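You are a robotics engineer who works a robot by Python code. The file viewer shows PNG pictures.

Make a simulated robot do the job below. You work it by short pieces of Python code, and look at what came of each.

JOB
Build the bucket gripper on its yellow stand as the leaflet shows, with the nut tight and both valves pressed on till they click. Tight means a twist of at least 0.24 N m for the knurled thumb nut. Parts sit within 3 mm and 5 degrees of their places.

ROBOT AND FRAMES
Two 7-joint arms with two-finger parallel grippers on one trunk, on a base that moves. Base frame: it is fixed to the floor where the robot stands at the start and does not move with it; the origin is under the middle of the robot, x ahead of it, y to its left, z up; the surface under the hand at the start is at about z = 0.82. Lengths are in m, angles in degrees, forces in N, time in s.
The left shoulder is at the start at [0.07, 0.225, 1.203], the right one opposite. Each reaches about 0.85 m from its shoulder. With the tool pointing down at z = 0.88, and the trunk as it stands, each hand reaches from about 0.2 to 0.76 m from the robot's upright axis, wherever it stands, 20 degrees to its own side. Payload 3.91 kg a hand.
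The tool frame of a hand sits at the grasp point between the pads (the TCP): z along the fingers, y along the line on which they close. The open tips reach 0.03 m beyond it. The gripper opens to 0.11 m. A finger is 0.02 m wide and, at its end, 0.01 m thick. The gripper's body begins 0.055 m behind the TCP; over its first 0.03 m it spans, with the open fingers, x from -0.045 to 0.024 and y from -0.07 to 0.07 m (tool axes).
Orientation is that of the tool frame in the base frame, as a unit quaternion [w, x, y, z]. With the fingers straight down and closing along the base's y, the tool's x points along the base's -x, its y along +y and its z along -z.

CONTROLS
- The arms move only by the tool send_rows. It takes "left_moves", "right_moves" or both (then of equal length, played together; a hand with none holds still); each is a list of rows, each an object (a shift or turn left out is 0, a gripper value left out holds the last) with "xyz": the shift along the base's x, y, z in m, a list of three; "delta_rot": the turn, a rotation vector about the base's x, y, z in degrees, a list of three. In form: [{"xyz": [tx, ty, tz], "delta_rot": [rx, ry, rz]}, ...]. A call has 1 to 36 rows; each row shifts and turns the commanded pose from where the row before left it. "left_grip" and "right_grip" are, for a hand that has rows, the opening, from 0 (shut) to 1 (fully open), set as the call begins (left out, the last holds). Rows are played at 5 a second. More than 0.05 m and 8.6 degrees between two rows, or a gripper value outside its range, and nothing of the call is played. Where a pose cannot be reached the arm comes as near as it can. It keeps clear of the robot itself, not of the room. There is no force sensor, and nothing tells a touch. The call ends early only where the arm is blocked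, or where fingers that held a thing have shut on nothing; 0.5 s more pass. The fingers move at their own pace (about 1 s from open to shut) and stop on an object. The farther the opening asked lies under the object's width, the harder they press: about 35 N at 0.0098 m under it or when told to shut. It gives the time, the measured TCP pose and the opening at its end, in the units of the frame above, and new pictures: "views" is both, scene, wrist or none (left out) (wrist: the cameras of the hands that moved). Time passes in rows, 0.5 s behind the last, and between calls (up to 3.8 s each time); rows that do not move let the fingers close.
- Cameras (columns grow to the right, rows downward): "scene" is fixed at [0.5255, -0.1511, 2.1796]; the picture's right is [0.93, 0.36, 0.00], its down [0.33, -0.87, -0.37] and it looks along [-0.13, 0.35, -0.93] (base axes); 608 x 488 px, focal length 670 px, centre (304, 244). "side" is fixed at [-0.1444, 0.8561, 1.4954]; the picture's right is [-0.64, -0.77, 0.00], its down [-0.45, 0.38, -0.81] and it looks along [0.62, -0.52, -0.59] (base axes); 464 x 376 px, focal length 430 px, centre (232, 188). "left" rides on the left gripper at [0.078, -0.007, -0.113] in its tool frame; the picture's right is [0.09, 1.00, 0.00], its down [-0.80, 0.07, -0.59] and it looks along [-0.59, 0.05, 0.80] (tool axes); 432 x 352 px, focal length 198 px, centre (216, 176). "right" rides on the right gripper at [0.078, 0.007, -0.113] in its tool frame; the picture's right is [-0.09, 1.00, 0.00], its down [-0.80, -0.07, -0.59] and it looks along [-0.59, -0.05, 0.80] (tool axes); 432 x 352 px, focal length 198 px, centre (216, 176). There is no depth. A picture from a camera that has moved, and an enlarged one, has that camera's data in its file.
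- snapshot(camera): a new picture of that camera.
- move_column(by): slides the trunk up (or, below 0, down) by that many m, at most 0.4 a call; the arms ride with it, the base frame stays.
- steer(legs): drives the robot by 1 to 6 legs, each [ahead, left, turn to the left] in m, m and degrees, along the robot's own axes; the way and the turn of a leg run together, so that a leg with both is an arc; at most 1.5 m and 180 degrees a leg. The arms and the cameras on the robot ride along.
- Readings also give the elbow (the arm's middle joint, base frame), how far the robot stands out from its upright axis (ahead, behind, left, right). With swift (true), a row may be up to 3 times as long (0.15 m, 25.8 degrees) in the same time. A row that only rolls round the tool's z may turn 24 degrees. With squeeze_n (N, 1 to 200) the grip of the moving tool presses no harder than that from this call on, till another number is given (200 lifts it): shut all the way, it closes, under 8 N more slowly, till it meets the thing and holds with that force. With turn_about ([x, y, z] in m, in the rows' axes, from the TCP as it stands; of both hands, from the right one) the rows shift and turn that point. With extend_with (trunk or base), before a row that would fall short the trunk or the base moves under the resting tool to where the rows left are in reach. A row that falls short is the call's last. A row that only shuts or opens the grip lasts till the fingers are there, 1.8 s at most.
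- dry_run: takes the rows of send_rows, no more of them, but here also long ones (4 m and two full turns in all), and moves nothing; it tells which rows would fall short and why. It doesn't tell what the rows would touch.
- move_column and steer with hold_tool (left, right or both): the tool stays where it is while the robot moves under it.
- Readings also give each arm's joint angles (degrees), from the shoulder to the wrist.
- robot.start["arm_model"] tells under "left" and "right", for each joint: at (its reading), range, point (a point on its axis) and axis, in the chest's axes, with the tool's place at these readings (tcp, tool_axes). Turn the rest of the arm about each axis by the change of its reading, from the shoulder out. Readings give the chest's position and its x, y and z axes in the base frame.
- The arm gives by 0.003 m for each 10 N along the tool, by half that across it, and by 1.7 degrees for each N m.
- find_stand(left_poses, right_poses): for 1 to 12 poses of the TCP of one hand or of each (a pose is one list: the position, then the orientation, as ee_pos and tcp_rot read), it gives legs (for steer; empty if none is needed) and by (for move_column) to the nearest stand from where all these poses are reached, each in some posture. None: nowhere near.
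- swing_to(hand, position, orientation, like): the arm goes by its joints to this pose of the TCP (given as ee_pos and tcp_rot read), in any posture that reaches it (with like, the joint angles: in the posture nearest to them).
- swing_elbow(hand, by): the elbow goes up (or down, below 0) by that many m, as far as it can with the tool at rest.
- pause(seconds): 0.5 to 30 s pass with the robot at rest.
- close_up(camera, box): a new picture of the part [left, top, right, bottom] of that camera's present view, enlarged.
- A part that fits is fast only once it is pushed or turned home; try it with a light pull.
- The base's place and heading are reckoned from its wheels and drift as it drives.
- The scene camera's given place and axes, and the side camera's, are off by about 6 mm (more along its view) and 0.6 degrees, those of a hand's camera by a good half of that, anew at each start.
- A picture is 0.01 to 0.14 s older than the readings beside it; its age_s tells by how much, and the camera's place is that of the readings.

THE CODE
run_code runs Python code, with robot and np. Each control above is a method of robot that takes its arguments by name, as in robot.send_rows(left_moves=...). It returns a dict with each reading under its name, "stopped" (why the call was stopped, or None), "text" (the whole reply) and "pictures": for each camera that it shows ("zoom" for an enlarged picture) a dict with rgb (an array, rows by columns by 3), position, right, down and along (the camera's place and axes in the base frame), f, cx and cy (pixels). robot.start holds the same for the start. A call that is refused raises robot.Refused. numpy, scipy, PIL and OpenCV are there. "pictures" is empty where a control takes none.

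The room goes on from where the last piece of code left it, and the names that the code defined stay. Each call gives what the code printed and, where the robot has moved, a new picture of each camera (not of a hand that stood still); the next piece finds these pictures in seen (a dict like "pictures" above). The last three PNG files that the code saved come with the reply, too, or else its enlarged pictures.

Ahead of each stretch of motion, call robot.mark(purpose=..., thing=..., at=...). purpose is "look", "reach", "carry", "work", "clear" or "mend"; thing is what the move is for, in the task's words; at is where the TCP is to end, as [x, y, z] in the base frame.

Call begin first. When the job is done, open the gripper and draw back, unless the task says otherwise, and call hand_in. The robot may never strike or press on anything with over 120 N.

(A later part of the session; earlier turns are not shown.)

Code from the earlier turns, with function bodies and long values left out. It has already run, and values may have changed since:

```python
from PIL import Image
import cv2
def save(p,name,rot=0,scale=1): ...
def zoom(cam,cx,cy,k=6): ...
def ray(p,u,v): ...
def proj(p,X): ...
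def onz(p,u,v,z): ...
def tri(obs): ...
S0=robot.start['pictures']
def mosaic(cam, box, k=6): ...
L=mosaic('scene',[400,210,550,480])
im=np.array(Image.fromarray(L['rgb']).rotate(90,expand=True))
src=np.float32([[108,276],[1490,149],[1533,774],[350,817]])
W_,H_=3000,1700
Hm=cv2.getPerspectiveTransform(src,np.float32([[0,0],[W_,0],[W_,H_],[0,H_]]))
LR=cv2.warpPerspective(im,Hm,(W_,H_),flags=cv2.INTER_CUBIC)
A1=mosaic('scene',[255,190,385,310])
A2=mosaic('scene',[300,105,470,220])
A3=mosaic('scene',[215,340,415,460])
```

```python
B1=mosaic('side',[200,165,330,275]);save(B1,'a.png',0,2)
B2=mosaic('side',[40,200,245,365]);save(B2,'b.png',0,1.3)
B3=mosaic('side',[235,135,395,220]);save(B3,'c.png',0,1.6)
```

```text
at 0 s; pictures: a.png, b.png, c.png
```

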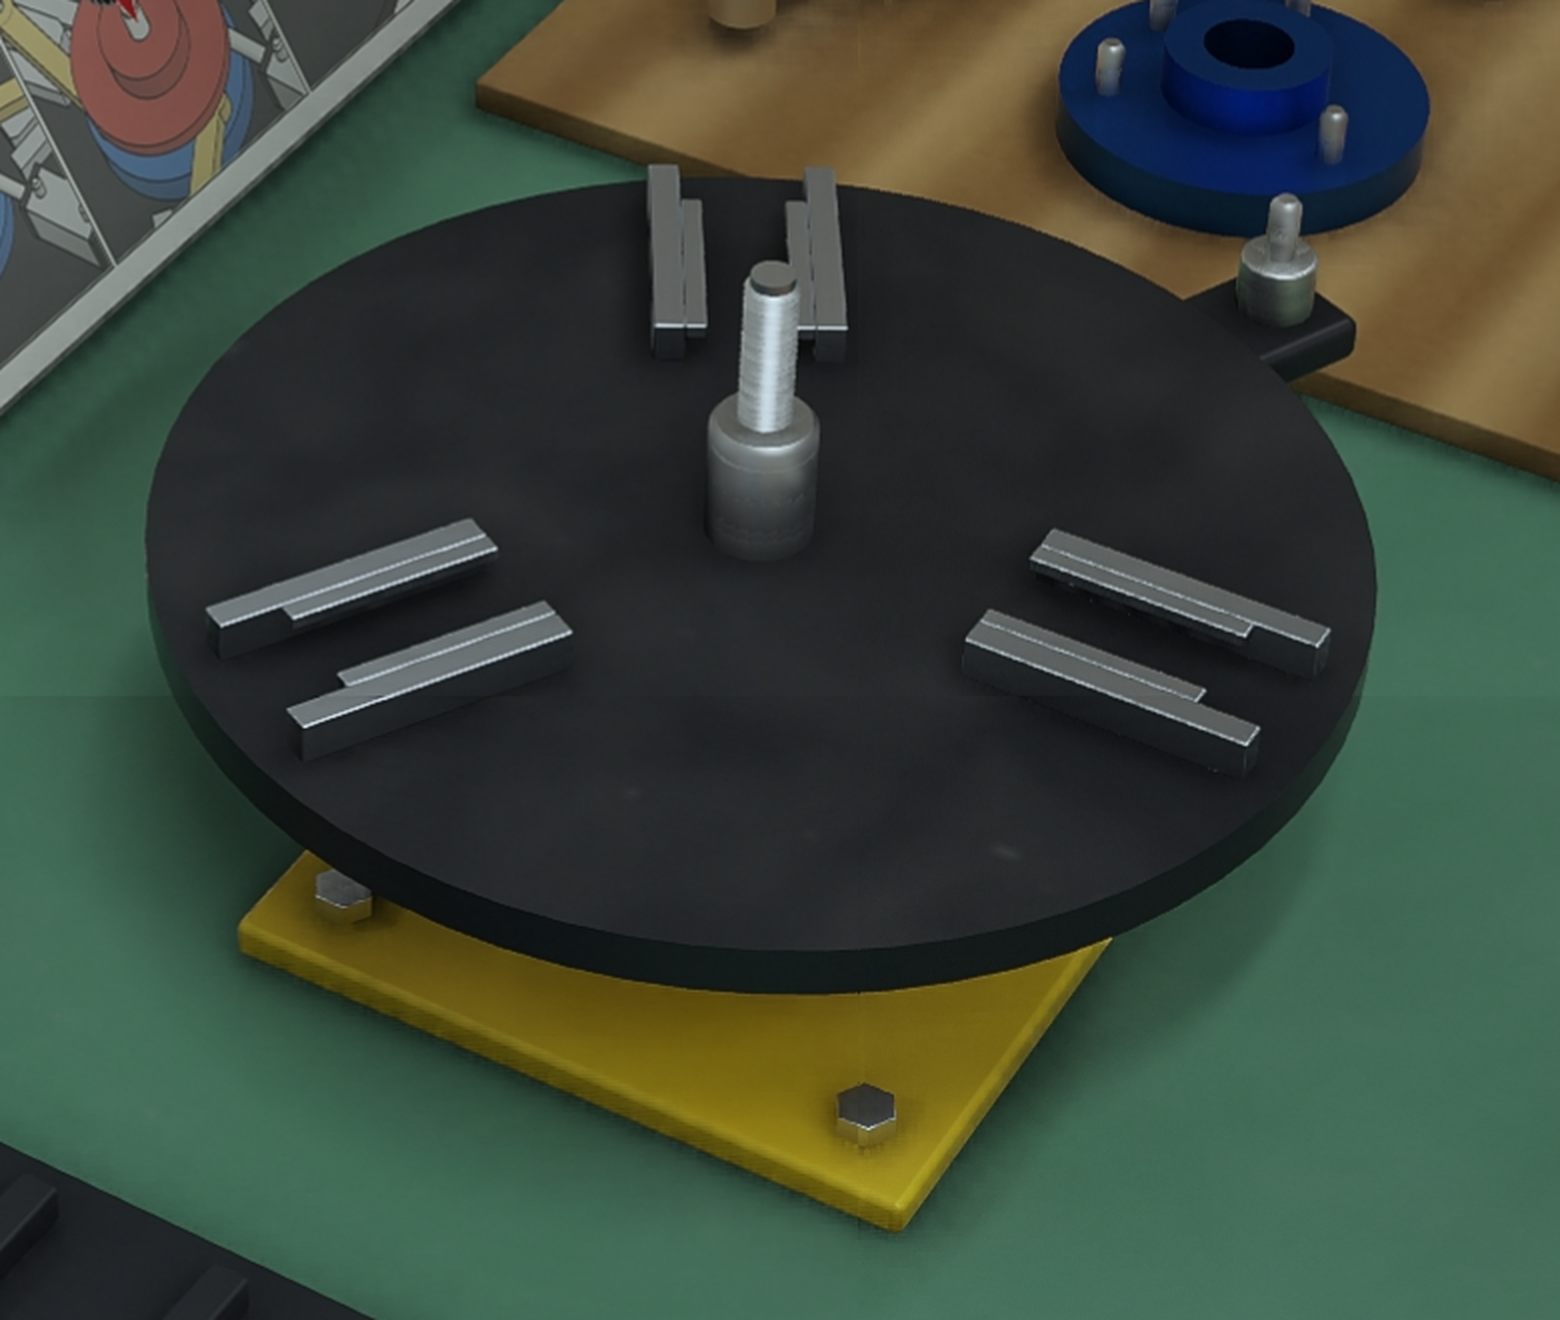

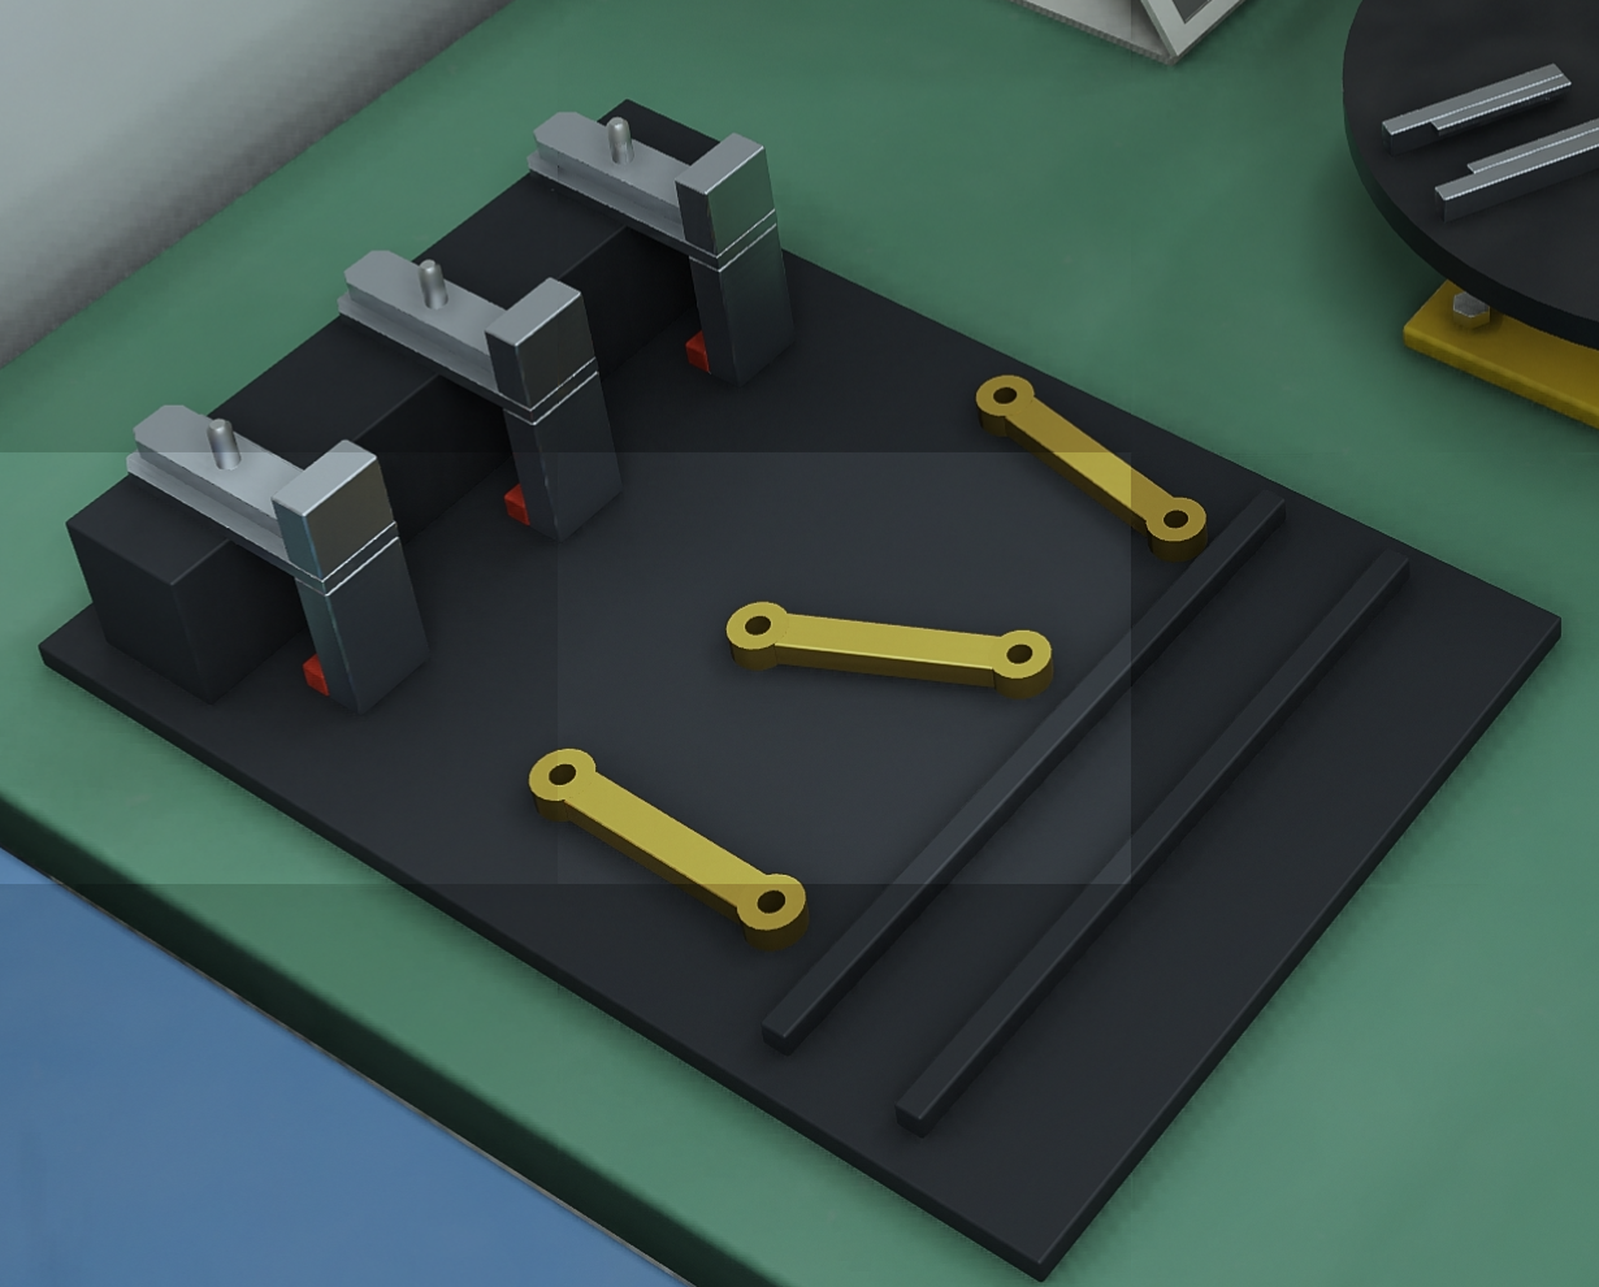

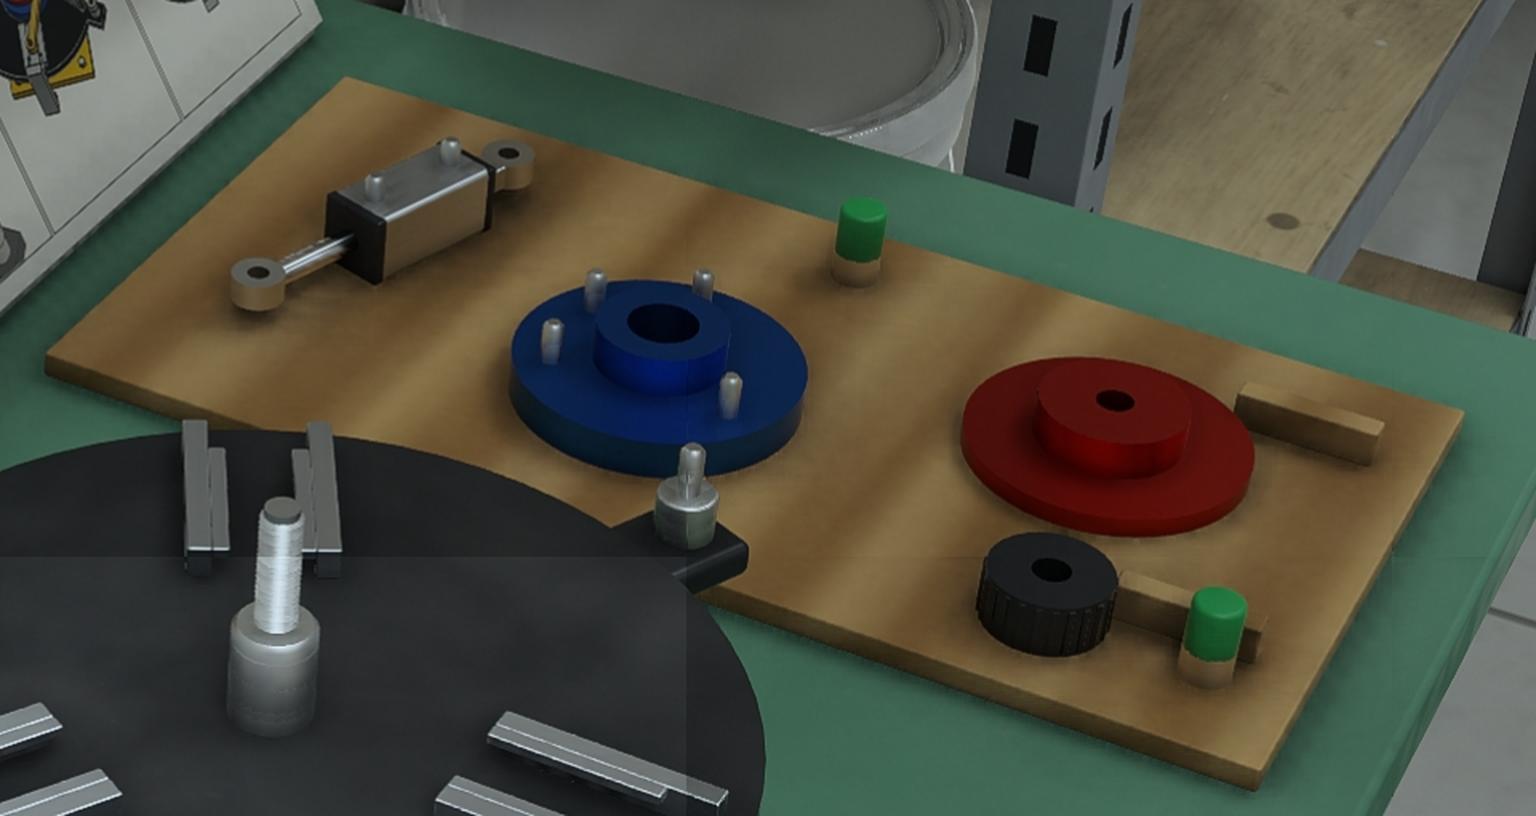

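```python
CL=mosaic('left',[0,0,432,200],4);save(CL,'a.png')
CR=mosaic('right',[60,0,432,200],4);save(CR,'b.png')
save(LR[850:,:1800],'c.png')
for c in ['left','right','scene','side']:
    print(c,{k:v for k,v in S0[c].items() if k!='rgb'})
```

```text
left {'position': array([0.2952, 0.3856, 1.3395]), 'right': array([-8.88e-02,  9.96e-01, -4.00e-04]), 'down': array([0.8002, 0.0715, 0.5954]), 'along': array([ 0.5931,  0.0526, -0.8034]), 'f': 197.5, 'cx': 216.0, 'cy': 176.0, 'age_s': 0.028}
right {'position': array([0.3561, 0.0939, 1.256 ]), 'right': array([ 0.0885,  0.996 , -0.0024]), 'down': array([ 0.8015, -0.0698,  0.5939]), 'along': array([ 0.5914, -0.0546, -0.8045]), 'f': 197.5, 'cx': 216.0, 'cy': 176.0, 'age_s': 0.05}
scene {'position': array([ 0.5255, -0.1511,  2.1796]), 'right': array([0.9347, 0.3555, 0.    ]), 'down': array([ 0.3298, -0.8671, -0.3734]), 'along': array([-0.1327,  0.349 , -0.9277]), 'f': 670.4, 'cx': 304.0, 'cy': 244.0, 'age_s': 0.05}
side {'position': array([-0.1444,  0.8561,  1.4954]), 'right': array([-0.6393, -0.7689,  0.    ]), 'down': array([-0.4533,  0.3769, -0.8077]), 'along': array([ 0.6211, -0.5164, -0.5896]), 'f': 430.1, 'cx': 232.0, 'cy': 188.0, 'age_s': 0.051}
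at 0 s; pictures: a.png, b.png, c.png
```

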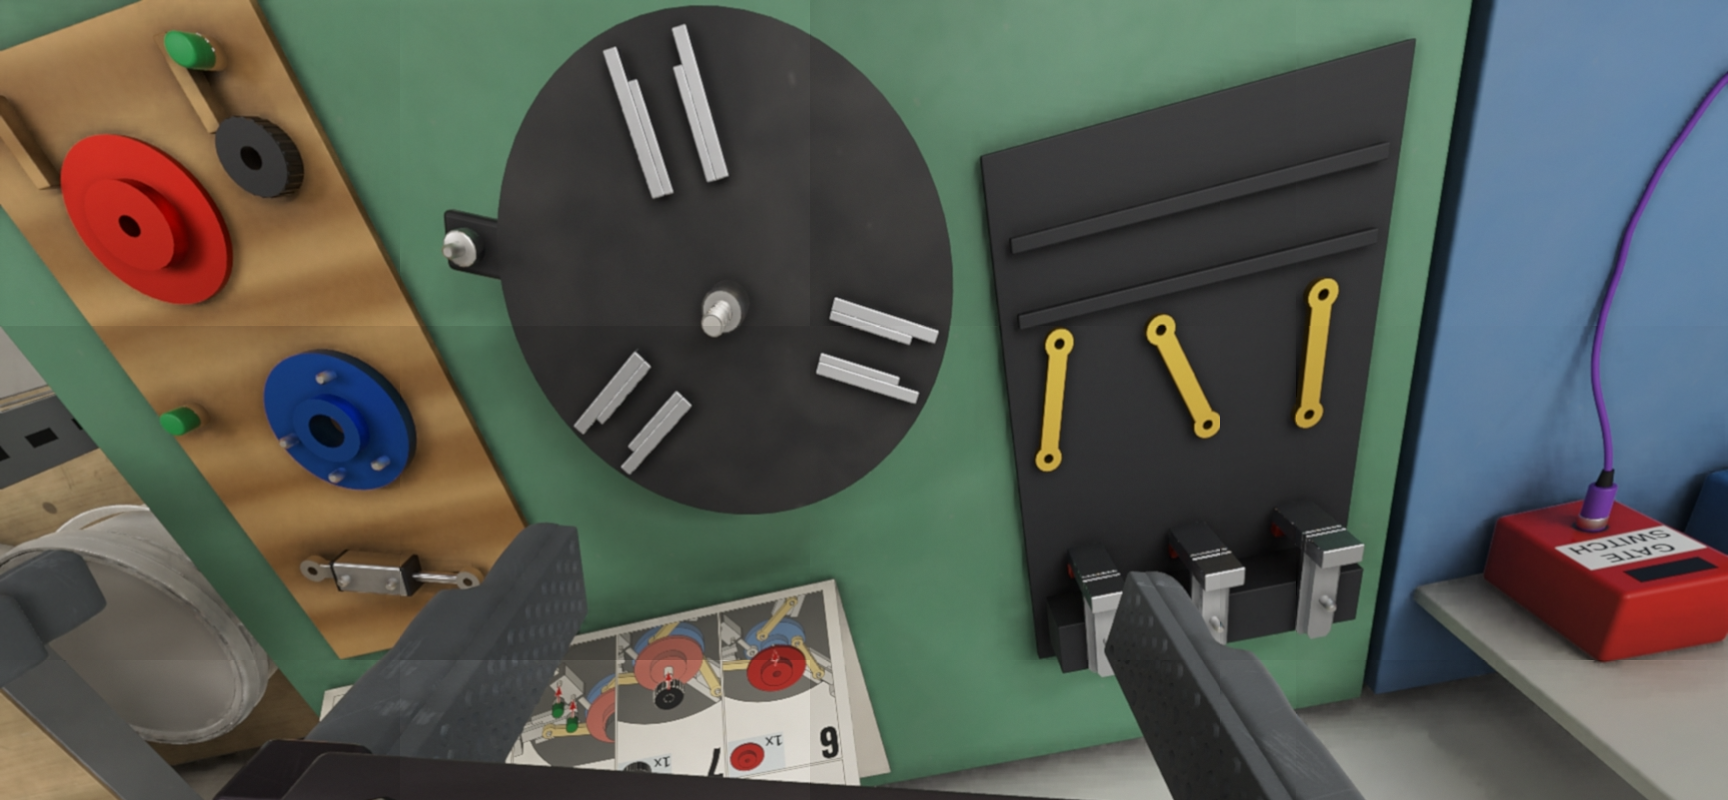

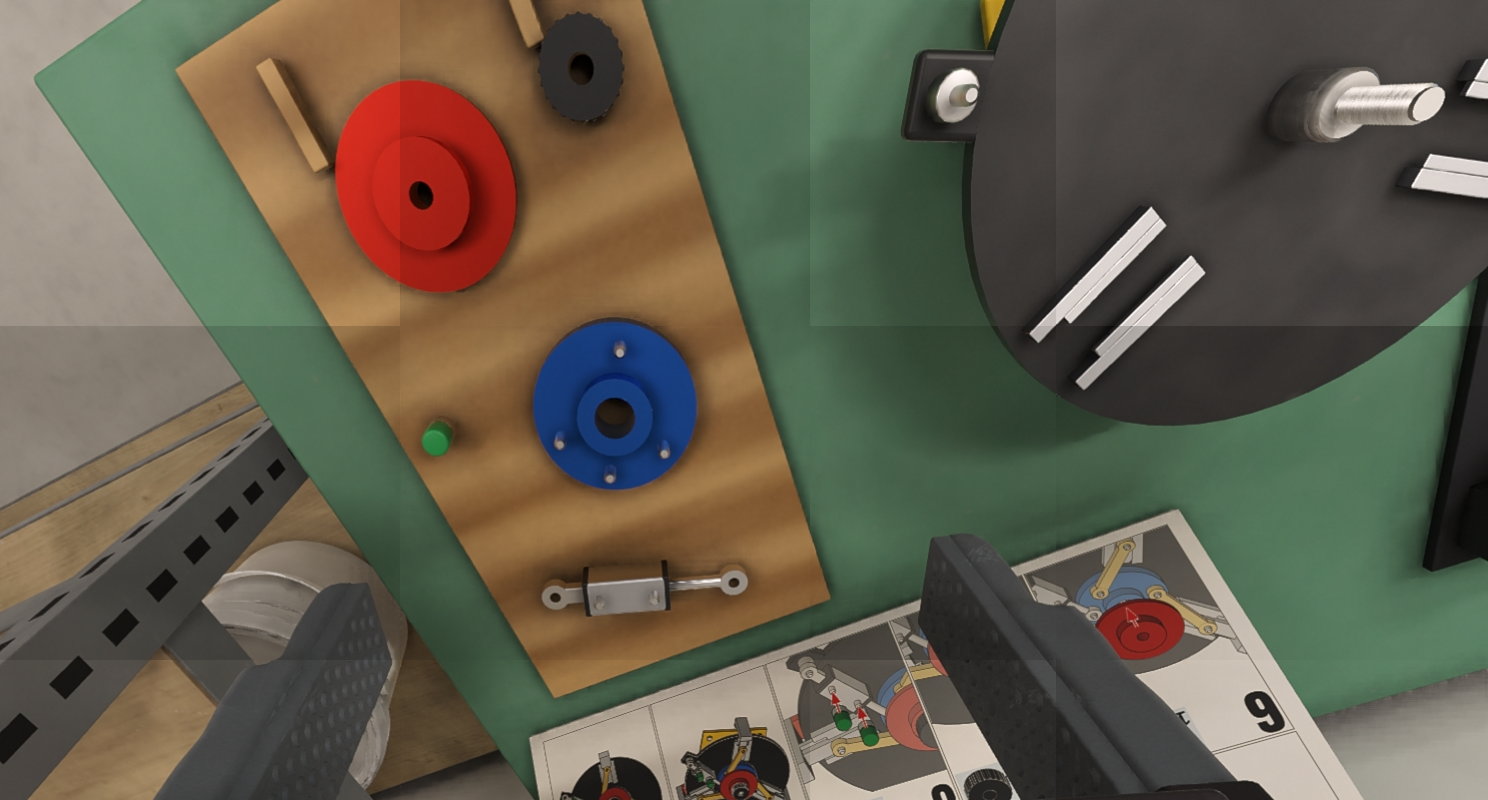

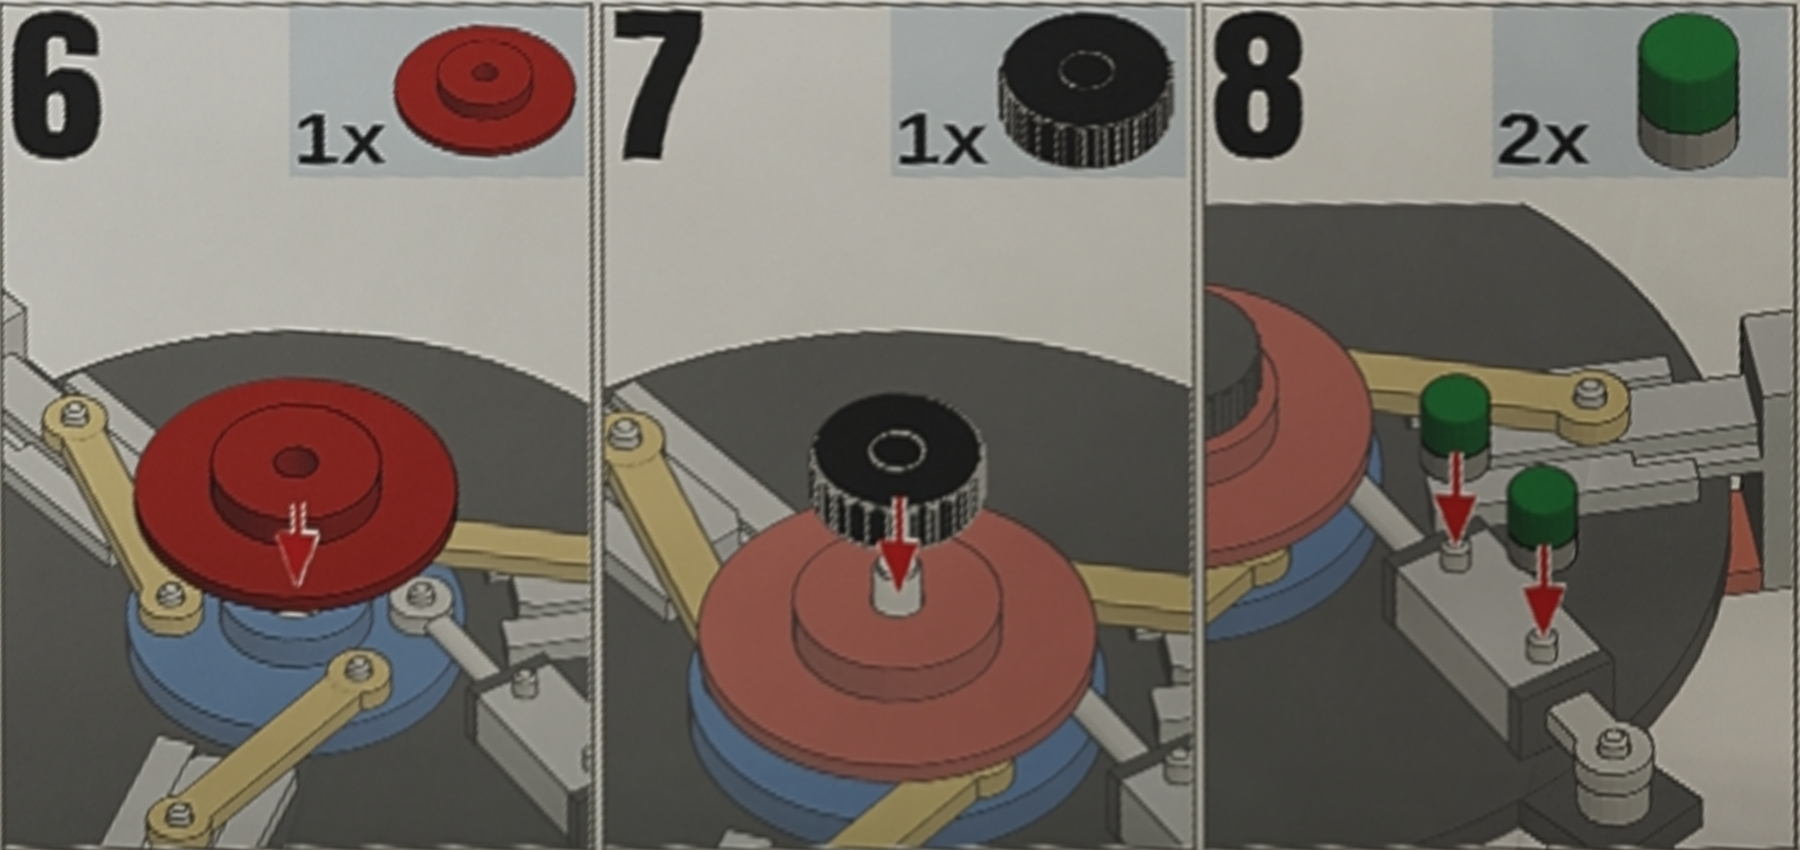

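```python
from scipy.spatial.transform import Rotation as Rot
from scipy.optimize import least_squares
np.set_printoptions(precision=4,suppress=True,linewidth=160)
BASE={'scene':(670.4,304,244),'side':(430.1,232,188),'left':(197.5,216,176),'right':(197.5,216,176)}
def q2R(q): return Rot.from_quat([q[1],q[2],q[3],q[0]]).as_matrix()
def R2q(R):
    q=Rot.from_matrix(R).as_quat(); return [q[3],q[0],q[1],q[2]]
def camR(p):
    M=np.stack([p['right'],p['down'],p['along']],1); U,_,Vt=np.linalg.svd(M); return U@Vt
for P,c in [(A1,'scene'),(A2,'scene'),(A3,'scene'),(B1,'side'),(B2,'side'),(B3,'side'),(CL,'left'),(CR,'right')]:
    P['cam']=c; P['view']=c+'0'
OBS=[]
def add(P,s,d):
    for k,(u,v) in d.items(): OBS.append((P,k,u/s,v/s))
add(A1,1.5,dict(stud=(581,441),Wp_oo=(124,438),Wp_oi=(123,461),Wp_io=(359,444),Wp_li=(359,483),Wp_lo=(175,479),Wm_lo=(171,548),Wm_li=(355,552),Wm_oi=(118,564),Wm_io=(354,593),
 Na_oo=(741,129),Na_oi=(762,141),Na_lo=(751,189),Na_li=(659,331),Na_io=(623,312),Nb_oi=(856,192),Nb_oo=(877,204),Nb_io=(760,387),Nb_li=(723,367),Nb_lo=(815,225),
 Sa_io=(616,741),Sa_li=(653,722),Sa_lo=(747,879),Sa_oi=(756,935),Sa_oo=(735,946),Sb_li=(719,688),Sb_io=(755,669),Sb_oo=(877,871),Sb_oi=(856,882),Sb_lo=(813,843)))
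add(B1,2,dict(stud=(773,272),Wm_io=(1055,529),Wm_li=(1030,557),Wm_lo=(1243,634),Wm_oi=(1316,645),Wm_oo=(1330,627),Wp_li=(990,609),Wp_io=(964,639),Wp_oo=(1246,744),Wp_oi=(1260,725),Wp_lo=(1206,690),
 Nb_io=(472,518),Nb_li=(497,547),Nb_lo=(294,618),Nb_oi=(220,626),Nb_oo=(206,608),Na_li=(546,601),Na_io=(572,631),Na_oo=(302,728),Na_oi=(287,709),Na_lo=(337,675),
 Sb_oo=(648,166),Sb_oi=(679,166),Sb_lo=(702,201),Sb_li=(707,327),Sb_io=(654,326),Sa_oi=(804,168),Sa_oo=(834,169),Sa_io=(848,328),Sa_lo=(786,202),anchor=(1286,199)))
add(CL,1,dict(stud=(713,324),Wm_oo=(603,51),Wm_oi=(617,47),Wm_lo=(637,80),Wm_li=(673,193),Wm_io=(653,198),Wp_oi=(672,28),Wp_oo=(686,24),Wp_io=(728,177),Wp_li=(707,182),Wp_lo=(674,68),
 Na_io=(835,297),Na_li=(829,318),Na_lo=(909,344),Na_oi=(935,343),Na_oo=(938,331),Nb_li=(822,353),Nb_io=(816,372),Nb_oo=(915,404),Nb_oi=(919,393),Nb_lo=(899,378),
 Sa_io=(637,351),Sa_li=(651,366),Sa_oo=(574,425),Sa_oi=(583,434),Sa_lo=(603,423),Sb_li=(678,391),Sb_io=(692,405),Sb_oo=(629,474),Sb_oi=(621,466),Sb_lo=(628,445),anchor=(448,251)))
add(CR,1,dict(stud=(1428,101),Sa_io=(1151,207),Sa_li=(1166,225),Sa_oo=(1030,333),Sa_oi=(1038,343),Sa_lo=(1070,323),Sb_li=(1192,255),Sb_io=(1205,272),Sb_oo=(1083,390),Sb_oi=(1076,381),Sb_lo=(1096,350),anchor=(970,94)))
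add(A2,1.5,dict(l1a=(486,766),l1b=(761,819),l2a=(511,556),l2b=(761,464),l3b=(790,253),s1p=(1270,645),s2p=(1259,388),s3p=(1248,142),
 s1_po=(1084,591),s1_pi=(1131,592),s1_mi=(1133,679),s1_mo=(1085,678),s2_po=(1076,337),s2_pi=(1123,338),s2_mi=(1124,422),s2_mo=(1077,421),s3_po=(1069,91),s3_pi=(1114,92),s3_mi=(1116,174),s3_mo=(1070,173)))
add(B2,1.3,dict(l1a=(1176,519),l1b=(1005,395),l2a=(1019,653),l2b=(758,625),l3a=(771,901),l3b=(562,774),s1p=(617,122),s2p=(429,265),s3p=(218,424),
 s1_mi=(734,133),s1_mo=(765,147),s1_po=(706,195),s1_pi=(675,180),s2_mi=(550,278),s2_mo=(581,294),s2_po=(516,347),s2_pi=(485,331),s3_mi=(345,440),s3_mo=(377,458),s3_po=(303,518),s3_pi=(271,499)))
add(CL,1,dict(l1a=(1059,343),l1b=(1048,459),l2a=(1161,329),l2b=(1207,424),l3a=(1323,293),l3b=(1309,414),s3p=(1331,605),s2p=(1217,625),s3_mo=(1323,552),s3_po=(1363,544),s3_pi=(1364,559),s3_mi=(1324,567)))
add(A3,1.3,dict(h1=(748,316),h2=(961,316),h3=(962,439),h4=(856,502),hub=(855,376),red=(375,526),nut=(348,199),v1=(175,186),v2=(746,738),ce1=(1312,299),ce2=(1185,699),cp1=(1262,466),cp2=(1222,590),b1=(97,86),b2=(1466,124),b3=(1487,878),b4=(42,834)))
add(B3,1.6,dict(h1=(731,376),h2=(553,323),h3=(596,272),h4=(704,272),hub=(663,323),red=(1115,400),nut=(1051,570),v1=(1219,603),v2=(863,209),ce1=(258,272),ce2=(509,153),cp1=(374,178),cp2=(450,141),b1=(1259,772),b2=(45,356),b3=(347,76),b4=(1464,411)))
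add(CR,1,dict(h1=(620,352),h2=(665,454),h3=(610,479),h4=(559,444),hub=(614,418),red=(421,195),nut=(581,69),v2=(435,441),ce1=(734,582),ce2=(555,597),cp1=(654,600),cp2=(599,606),b2=(831,598),b3=(555,698),b4=(176,70)))
add(CL,1,dict(h1=(321,378),h2=(376,465),h3=(333,478),h4=(284,443),hub=(326,430),red=(129,225),nut=(251,158),v1=(180,47),v2=(174,422),ce1=(467,580),ce2=(312,571)))
CAMS=['scene','side','left','right']
CAL={c:np.zeros(6) for c in CAMS}   # offset and rotation in the camera's own axes
def corr(P,cal=None):
    c=(cal or CAL)[P['cam']]
    R0=camR(P); R=R0@Rot.from_rotvec(c[3:6]).as_matrix()
    Q=dict(P); Q['position']=np.array(P['position'])+R0@c[:3]; Q['right'],Q['down'],Q['along']=R.T
    return Q
def bundle():
    global CAL,PTS
    names=sorted({o[1] for o in OBS})
    X0=np.array([tri([(corr(o[0]),o[2],o[3]) for o in OBS if o[1]==n])[0] for n in names])
    idx={n:i for i,n in enumerate(names)}
    groups={}
    for o in OBS: groups.setdefault(id(o[0]),[o[0],[],[]]); groups[id(o[0])][1].append(idx[o[1]]); groups[id(o[0])][2].append(o[2:4])
    def f(x):
        cal={c:x[6*i:6*i+6] for i,c in enumerate(CAMS)}; X=x[24:].reshape(-1,3)
        r=[((proj(corr(P,cal),X[ii])-np.array(uv))/0.7).ravel() for P,ii,uv in groups.values()]
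        for c in CAMS:
            s=1 if c in('scene','side') else .55
            r.append(cal[c]/(s*np.array([.004,.004,.008 if s==1 else .004,.007,.007,.007])))
        return np.concatenate(r)
    s=least_squares(f,np.concatenate([np.concatenate([CAL[c] for c in CAMS]),X0.ravel()]),loss='soft_l1',x_scale=.001)
    CAL={c:s.x[6*i:6*i+6] for i,c in enumerate(CAMS)}; PTS=dict(zip(names,s.x[24:].reshape(-1,3)))
    print('rms',np.sqrt(np.mean(s.fun**2))*.7)
    for c in CAMS: print(c,CAL[c][:3]*1000,np.degrees(CAL[c][3:]))
bundle()
for k,v in PTS.items(): print(k,v)
```

```text
rms 0.5459485638132472
scene [-0.155  -2.0521  2.6954] [-0.0156 -0.0887  0.71  ]
side [1.1761 1.1706 2.6415] [ 0.208   0.3133 -0.0924]
left [ 0.5389  1.3533 -1.3386] [0.1138 0.3709 0.1113]
right [-0.868  -0.4426  1.4841] [-0.1326  0.0142 -0.061 ]
Na_io [0.3658 0.3809 0.913 ]
Na_li [0.375  0.379  0.9131]
Na_lo [0.3832 0.42   0.9129]
Na_oi [0.3816 0.4325 0.913 ]
Na_oo [0.376  0.4336 0.913 ]
Nb_io [0.4011 0.3738 0.913 ]
Nb_li [0.3917 0.3758 0.9131]
Nb_lo [0.3999 0.4164 0.9131]
Nb_oi [0.4062 0.4276 0.9131]
Nb_oo [0.4117 0.4263 0.9131]
Sa_io [0.3992 0.282  0.9133]
Sa_li [0.4056 0.2893 0.913 ]
Sa_lo [0.4369 0.262  0.9131]
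Sa_oi [0.4432 0.2508 0.9129]
Sa_oo [0.4393 0.2466 0.9129]
Sb_io [0.423  0.3092 0.913 ]
Sb_li [0.4166 0.3021 0.9132]
Sb_lo [0.4477 0.2746 0.9133]
Sb_oi [0.4596 0.2696 0.913 ]
Sb_oo [0.4635 0.2738 0.9128]
Wm_io [0.3321 0.2953 0.913 ]
Wm_li [0.3291 0.3046 0.9133]
Wm_lo [0.29   0.2914 0.9134]
Wm_oi [0.2799 0.2837 0.9132]
Wm_oo [0.2818 0.2781 0.9133]
Wp_io [0.3207 0.3295 0.913 ]
Wp_li [0.3237 0.3203 0.9131]
Wp_lo [0.2844 0.3072 0.913 ]
Wp_oi [0.2718 0.3072 0.9134]
Wp_oo [0.27   0.3127 0.9133]
anchor [0.3601 0.2048 0.9296]
b1 [0.2637 0.0838 0.8274]
b2 [0.6027 0.1973 0.8274]
b3 [0.6626 0.0186 0.8284]
b4 [ 0.3235 -0.0948  0.8283]
ce1 [0.5781 0.1366 0.8436]
ce2 [0.5787 0.0317 0.8438]
cp1 [0.5786 0.0899 0.8571]
cp2 [0.5788 0.0579 0.8577]
h1 [0.4456 0.0819 0.8522]
h2 [0.4961 0.1003 0.8523]
h3 [0.5065 0.0713 0.8526]
h4 [0.4866 0.0476 0.8524]
hub [0.4759 0.0766 0.8528]
l1a [0.3904 0.5146 0.8363]
l1b [0.4588 0.5239 0.8366]
l2a [0.3776 0.5725 0.8366]
l2b [0.4286 0.6189 0.8365]
l3a [0.3508 0.6599 0.8366]
l3b [0.4169 0.6802 0.8366]
nut [0.3389 0.0759 0.8443]
red [0.3755 0.0014 0.8465]
s1_mi [0.5335 0.5572 0.9006]
s1_mo [0.5227 0.5536 0.9006]
s1_pi [0.5264 0.5793 0.9005]
s1_po [0.5158 0.5759 0.9003]
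s1p [0.5615 0.5784 0.898 ]
s2_mi [0.5119 0.6234 0.9005]
s2_mo [0.5013 0.62   0.9004]
s2_pi [0.5049 0.6456 0.9002]
s2_po [0.4943 0.6421 0.9002]
s2p [0.5398 0.6446 0.898 ]
s3_mi [0.4903 0.6898 0.9005]
s3_mo [0.4798 0.6863 0.9003]
s3_pi [0.4831 0.7121 0.9004]
s3_po [0.4728 0.7086 0.9   ]
s3p [0.5183 0.7109 0.898 ]
stud [0.3734 0.3285 0.9613]
v1 [0.2968 0.0626 0.8515]
v2 [ 0.4802 -0.0152  0.8515]
at 0 s; pictures: none, as the robot has not moved
```

```python
from PIL import ImageDraw
VIEW={'n':0}
def Z(cam,X,k=6):
    base=robot.snapshot(camera=cam)['pictures'][cam] if cam in('left','right') else S0[cam]
    b=dict(base); b['cam']=cam
    u,v=proj(corr(b),np.array(X))
    z=zoom(cam,u,v,k); z['cam']=cam; z['view']=cam+str(VIEW['n'])
    return z
def crop(P,X,w,h=None,s=3):
    # sub-picture around the world point X, scaled by s; stays a camera dict
    h=h or w
    u,v=proj(corr(P),np.array(X)) if len(X)==3 else X
    H,W=P['rgb'].shape[:2]
    w=min(w,W);h=min(h,H)
    l=int(min(max(round(u-w/2),0),W-w)); t=int(min(max(round(v-h/2),0),H-h))
    Q=dict(P); Q['rgb']=cv2.resize(P['rgb'][t:t+h,l:l+w],None,fx=s,fy=s,interpolation=cv2.INTER_CUBIC)
    Q['f']=P['f']*s;Q['cx']=(P['cx']-l)*s;Q['cy']=(P['cy']-t)*s
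    return Q
def gam(P,g=.6):
    Q=dict(P);Q['rgb']=(255*(P['rgb']/255.)**g).astype(np.uint8);return Q
D1=crop(Z('side',[.5,.705,.868]),[.5,.705,.868],320,300,3);save(gam(D1),'a.png')
D2=crop(Z('scene',[.555,.577,.875]),[.555,.577,.875],280,200,4);save(gam(D2),'b.png')
D3=crop(Z('side',[.3734,.3923,1.235]),[.3734,.3923,1.235],464,376,2);save(gam(D3),'c.png')
```

```text
at 0 s; pictures: a.png, b.png, c.png
```

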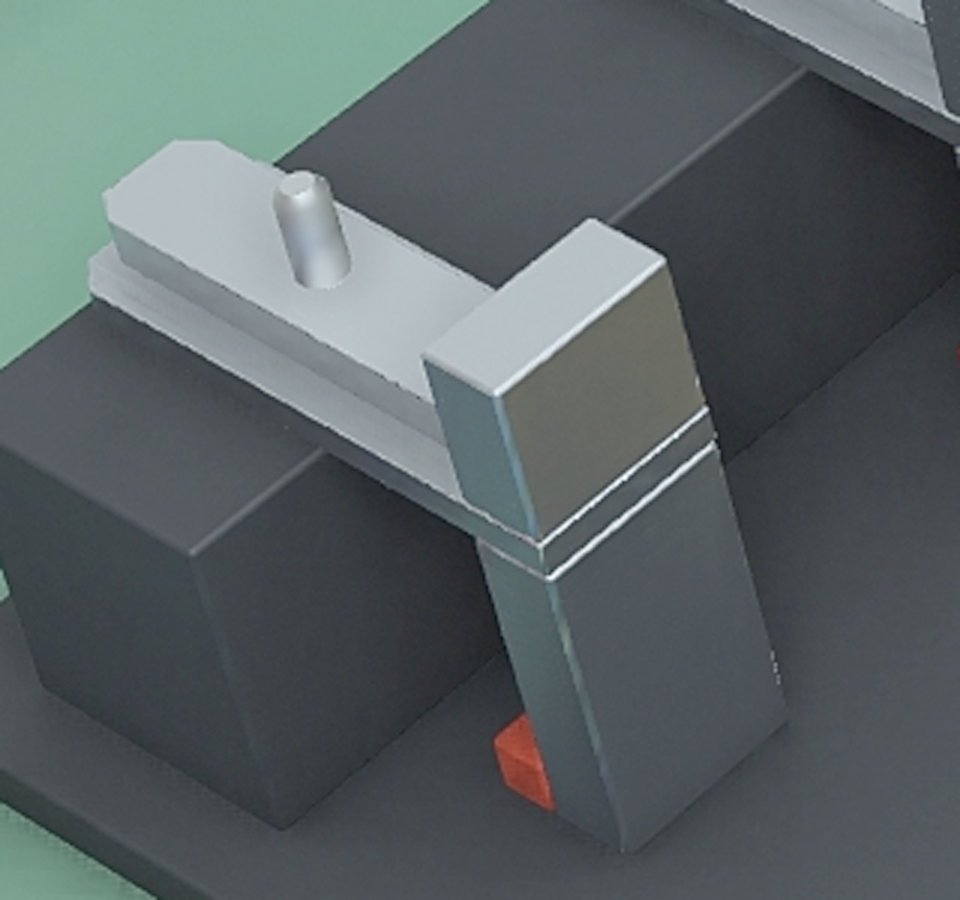

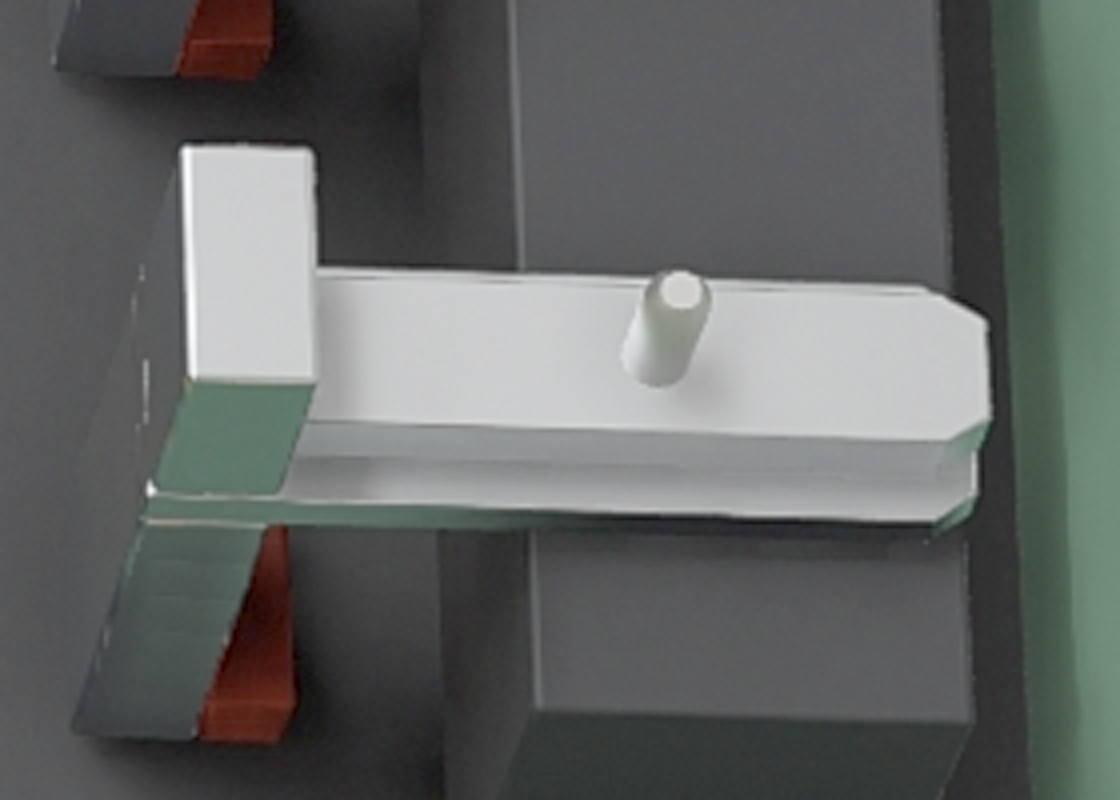

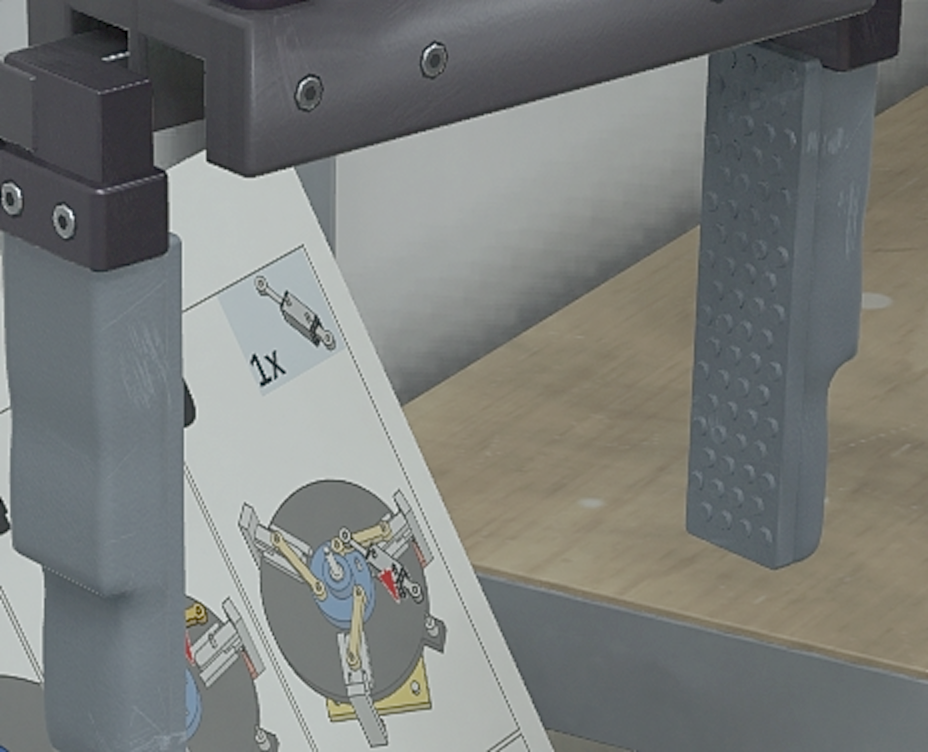

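```python
def vert(P,u,v,xy):
    o,d=ray(corr(P),u,v); t=((np.array(xy[:2])-o[:2])@d[:2])/(d[:2]@d[:2]); X=o+t*d
    return round(X[2],4), round(np.linalg.norm(X[:2]-xy[:2]),4)
def uv(a): a=np.radians(a); return np.array([np.cos(a),np.sin(a),0])
def ang(v): return np.degrees(np.arctan2(v[1],v[0]))
c=PTS['s3_po']
print('slider corner',[vert(D1,*q,c) for q in [(497,392),(541,545),(550,578),(625,851)]])
c=PTS['s1_mo']
print('slider corner',[vert(D2,*q,c) for q in [(190,378),(150,493),(143,520),(72,733)]])
print('pin',vert(D1,296,183,PTS['s3p']),vert(D1,323,267,PTS['s3p']),vert(D2,681,289,PTS['s1p']),vert(D2,656,357,PTS['s1p']))
for s in '123':
    hc=np.mean([PTS['s'+s+'_'+k] for k in('mi','mo','pi','po')],0); d=PTS['s'+s+'p']-hc
    print(s,hc,np.linalg.norm(d[:2]),ang(d),ang(PTS['s'+s+'_po']+PTS['s'+s+'_pi']-PTS['s'+s+'_mo']-PTS['s'+s+'_mi'])-90)
hc=np.mean([PTS['s1_'+k] for k in('mi','mo','pi','po')],0)
for q,z in [((320,275),.886),((320,421),.886),((948,439),.886),((988,322),.886),((990,420),.886),((936,521),.879),((976,497),.879),((280,497),.879),((920,287),.879),((320,267),.879)]:
    X=onz(corr(D2),*q,z)-hc; print(q,X@uv(18.2),X@uv(108.2))
rail=np.array([PTS[k] for k in PTS if k[0] in 'WNS' and '_' in k]); C=rail.mean(0); print('centre',C)
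for a,b in(('Wm','Wp'),('Na','Nb'),('Sa','Sb')):
    for k in('io','li','lo','oi','oo'):
        m=(PTS[a+'_'+k]+PTS[b+'_'+k])/2-C; print(a,k,np.linalg.norm(m[:2]).round(4),ang(m).round(2),np.linalg.norm(PTS[a+'_'+k]-PTS[b+'_'+k]).round(4))
print('rail bottom',vert(B1,303/2,759/2,PTS['Na_oo']),vert(B1,222/2,657/2,PTS['Nb_oi']),vert(B1,1243/2,776/2,PTS['Wp_oo']))
D1=crop(Z('side',PTS['Sa_li']),(PTS['Sa_li']+PTS['Sb_li'])/2,150,150,6);save(gam(D1,.5),'a.png')
D2=crop(Z('side',PTS['Na_lo']),PTS['Na_lo'],200,140,5);save(gam(D2,.5),'b.png')
D3=crop(Z('side',PTS['anchor']),PTS['anchor'],240,200,4);save(gam(D3,.5),'c.png')
```

```text
slider corner [(np.float64(0.901), np.float64(0.0005)), (np.float64(0.878), np.float64(0.0005)), (np.float64(0.873), np.float64(0.0004)), (np.float64(0.8298), np.float64(0.0))]
slider corner [(np.float64(0.9007), np.float64(0.0002)), (np.float64(0.8781), np.float64(0.0001)), (np.float64(0.8729), np.float64(0.0003)), (np.float64(0.8292), np.float64(0.0003))]
pin (np.float64(0.8984), np.float64(0.0003)) (np.float64(0.8856), np.float64(0.0001)) (np.float64(0.8983), np.float64(0.0001)) (np.float64(0.8853), np.float64(0.0002))
1 [0.5246 0.5665 0.9005] 0.038752637261517855 17.953881848604716 17.52911773665872
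2 [0.5031 0.6328 0.9003] 0.03854282686175776 17.906735088448524 17.594918159671963
3 [0.4815 0.6992 0.9003] 0.038634296988036304 17.67797374787393 17.733173901092073
(320, 275) 0.008918041637715179 0.006744943261128656
(320, 421) 0.008432153750420663 -0.008014280750374072
(948, 439) 0.06464711640187613 -0.008037422129062527
(988, 322) 0.06880119128136572 0.003886570482835916
(990, 420) 0.0685021783303533 -0.006004821343765071
(936, 521) 0.0647377828099815 -0.012714738605476778
(976, 497) 0.06844921668018177 -0.01018079893914615
(280, 497) 0.005837002046568138 -0.012172705357125226
(920, 287) 0.06440870108973337 0.010958370877935901
(320, 267) 0.010204628248290895 0.01127748290033951
centre [0.3737 0.3285 0.9131]
Wm io 0.05 -161.17 0.0361
Wm li 0.0499 -161.22 0.0167
Wm lo 0.0913 -161.31 0.0168
Wm oi 0.1033 -161.31 0.0248
Wm oo 0.1033 -161.27 0.0366
Na io 0.0498 78.69 0.0361
Na li 0.0498 78.77 0.017
Na lo 0.0914 78.73 0.0171
Na oi 0.1035 78.74 0.0251
Na oo 0.1034 78.74 0.0364
Sa io 0.0498 -41.29 0.0362
Sa li 0.0498 -41.29 0.0168
Sa lo 0.0913 -41.27 0.0166
Sa oi 0.1035 -41.31 0.0249
Sa oo 0.1035 -41.32 0.0363
rail bottom (np.float64(0.906), np.float64(0.0001)) (np.float64(0.906), np.float64(0.0003)) (np.float64(0.9061), np.float64(0.0002))
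at 0 s; pictures: a.png, b.png, c.png
```

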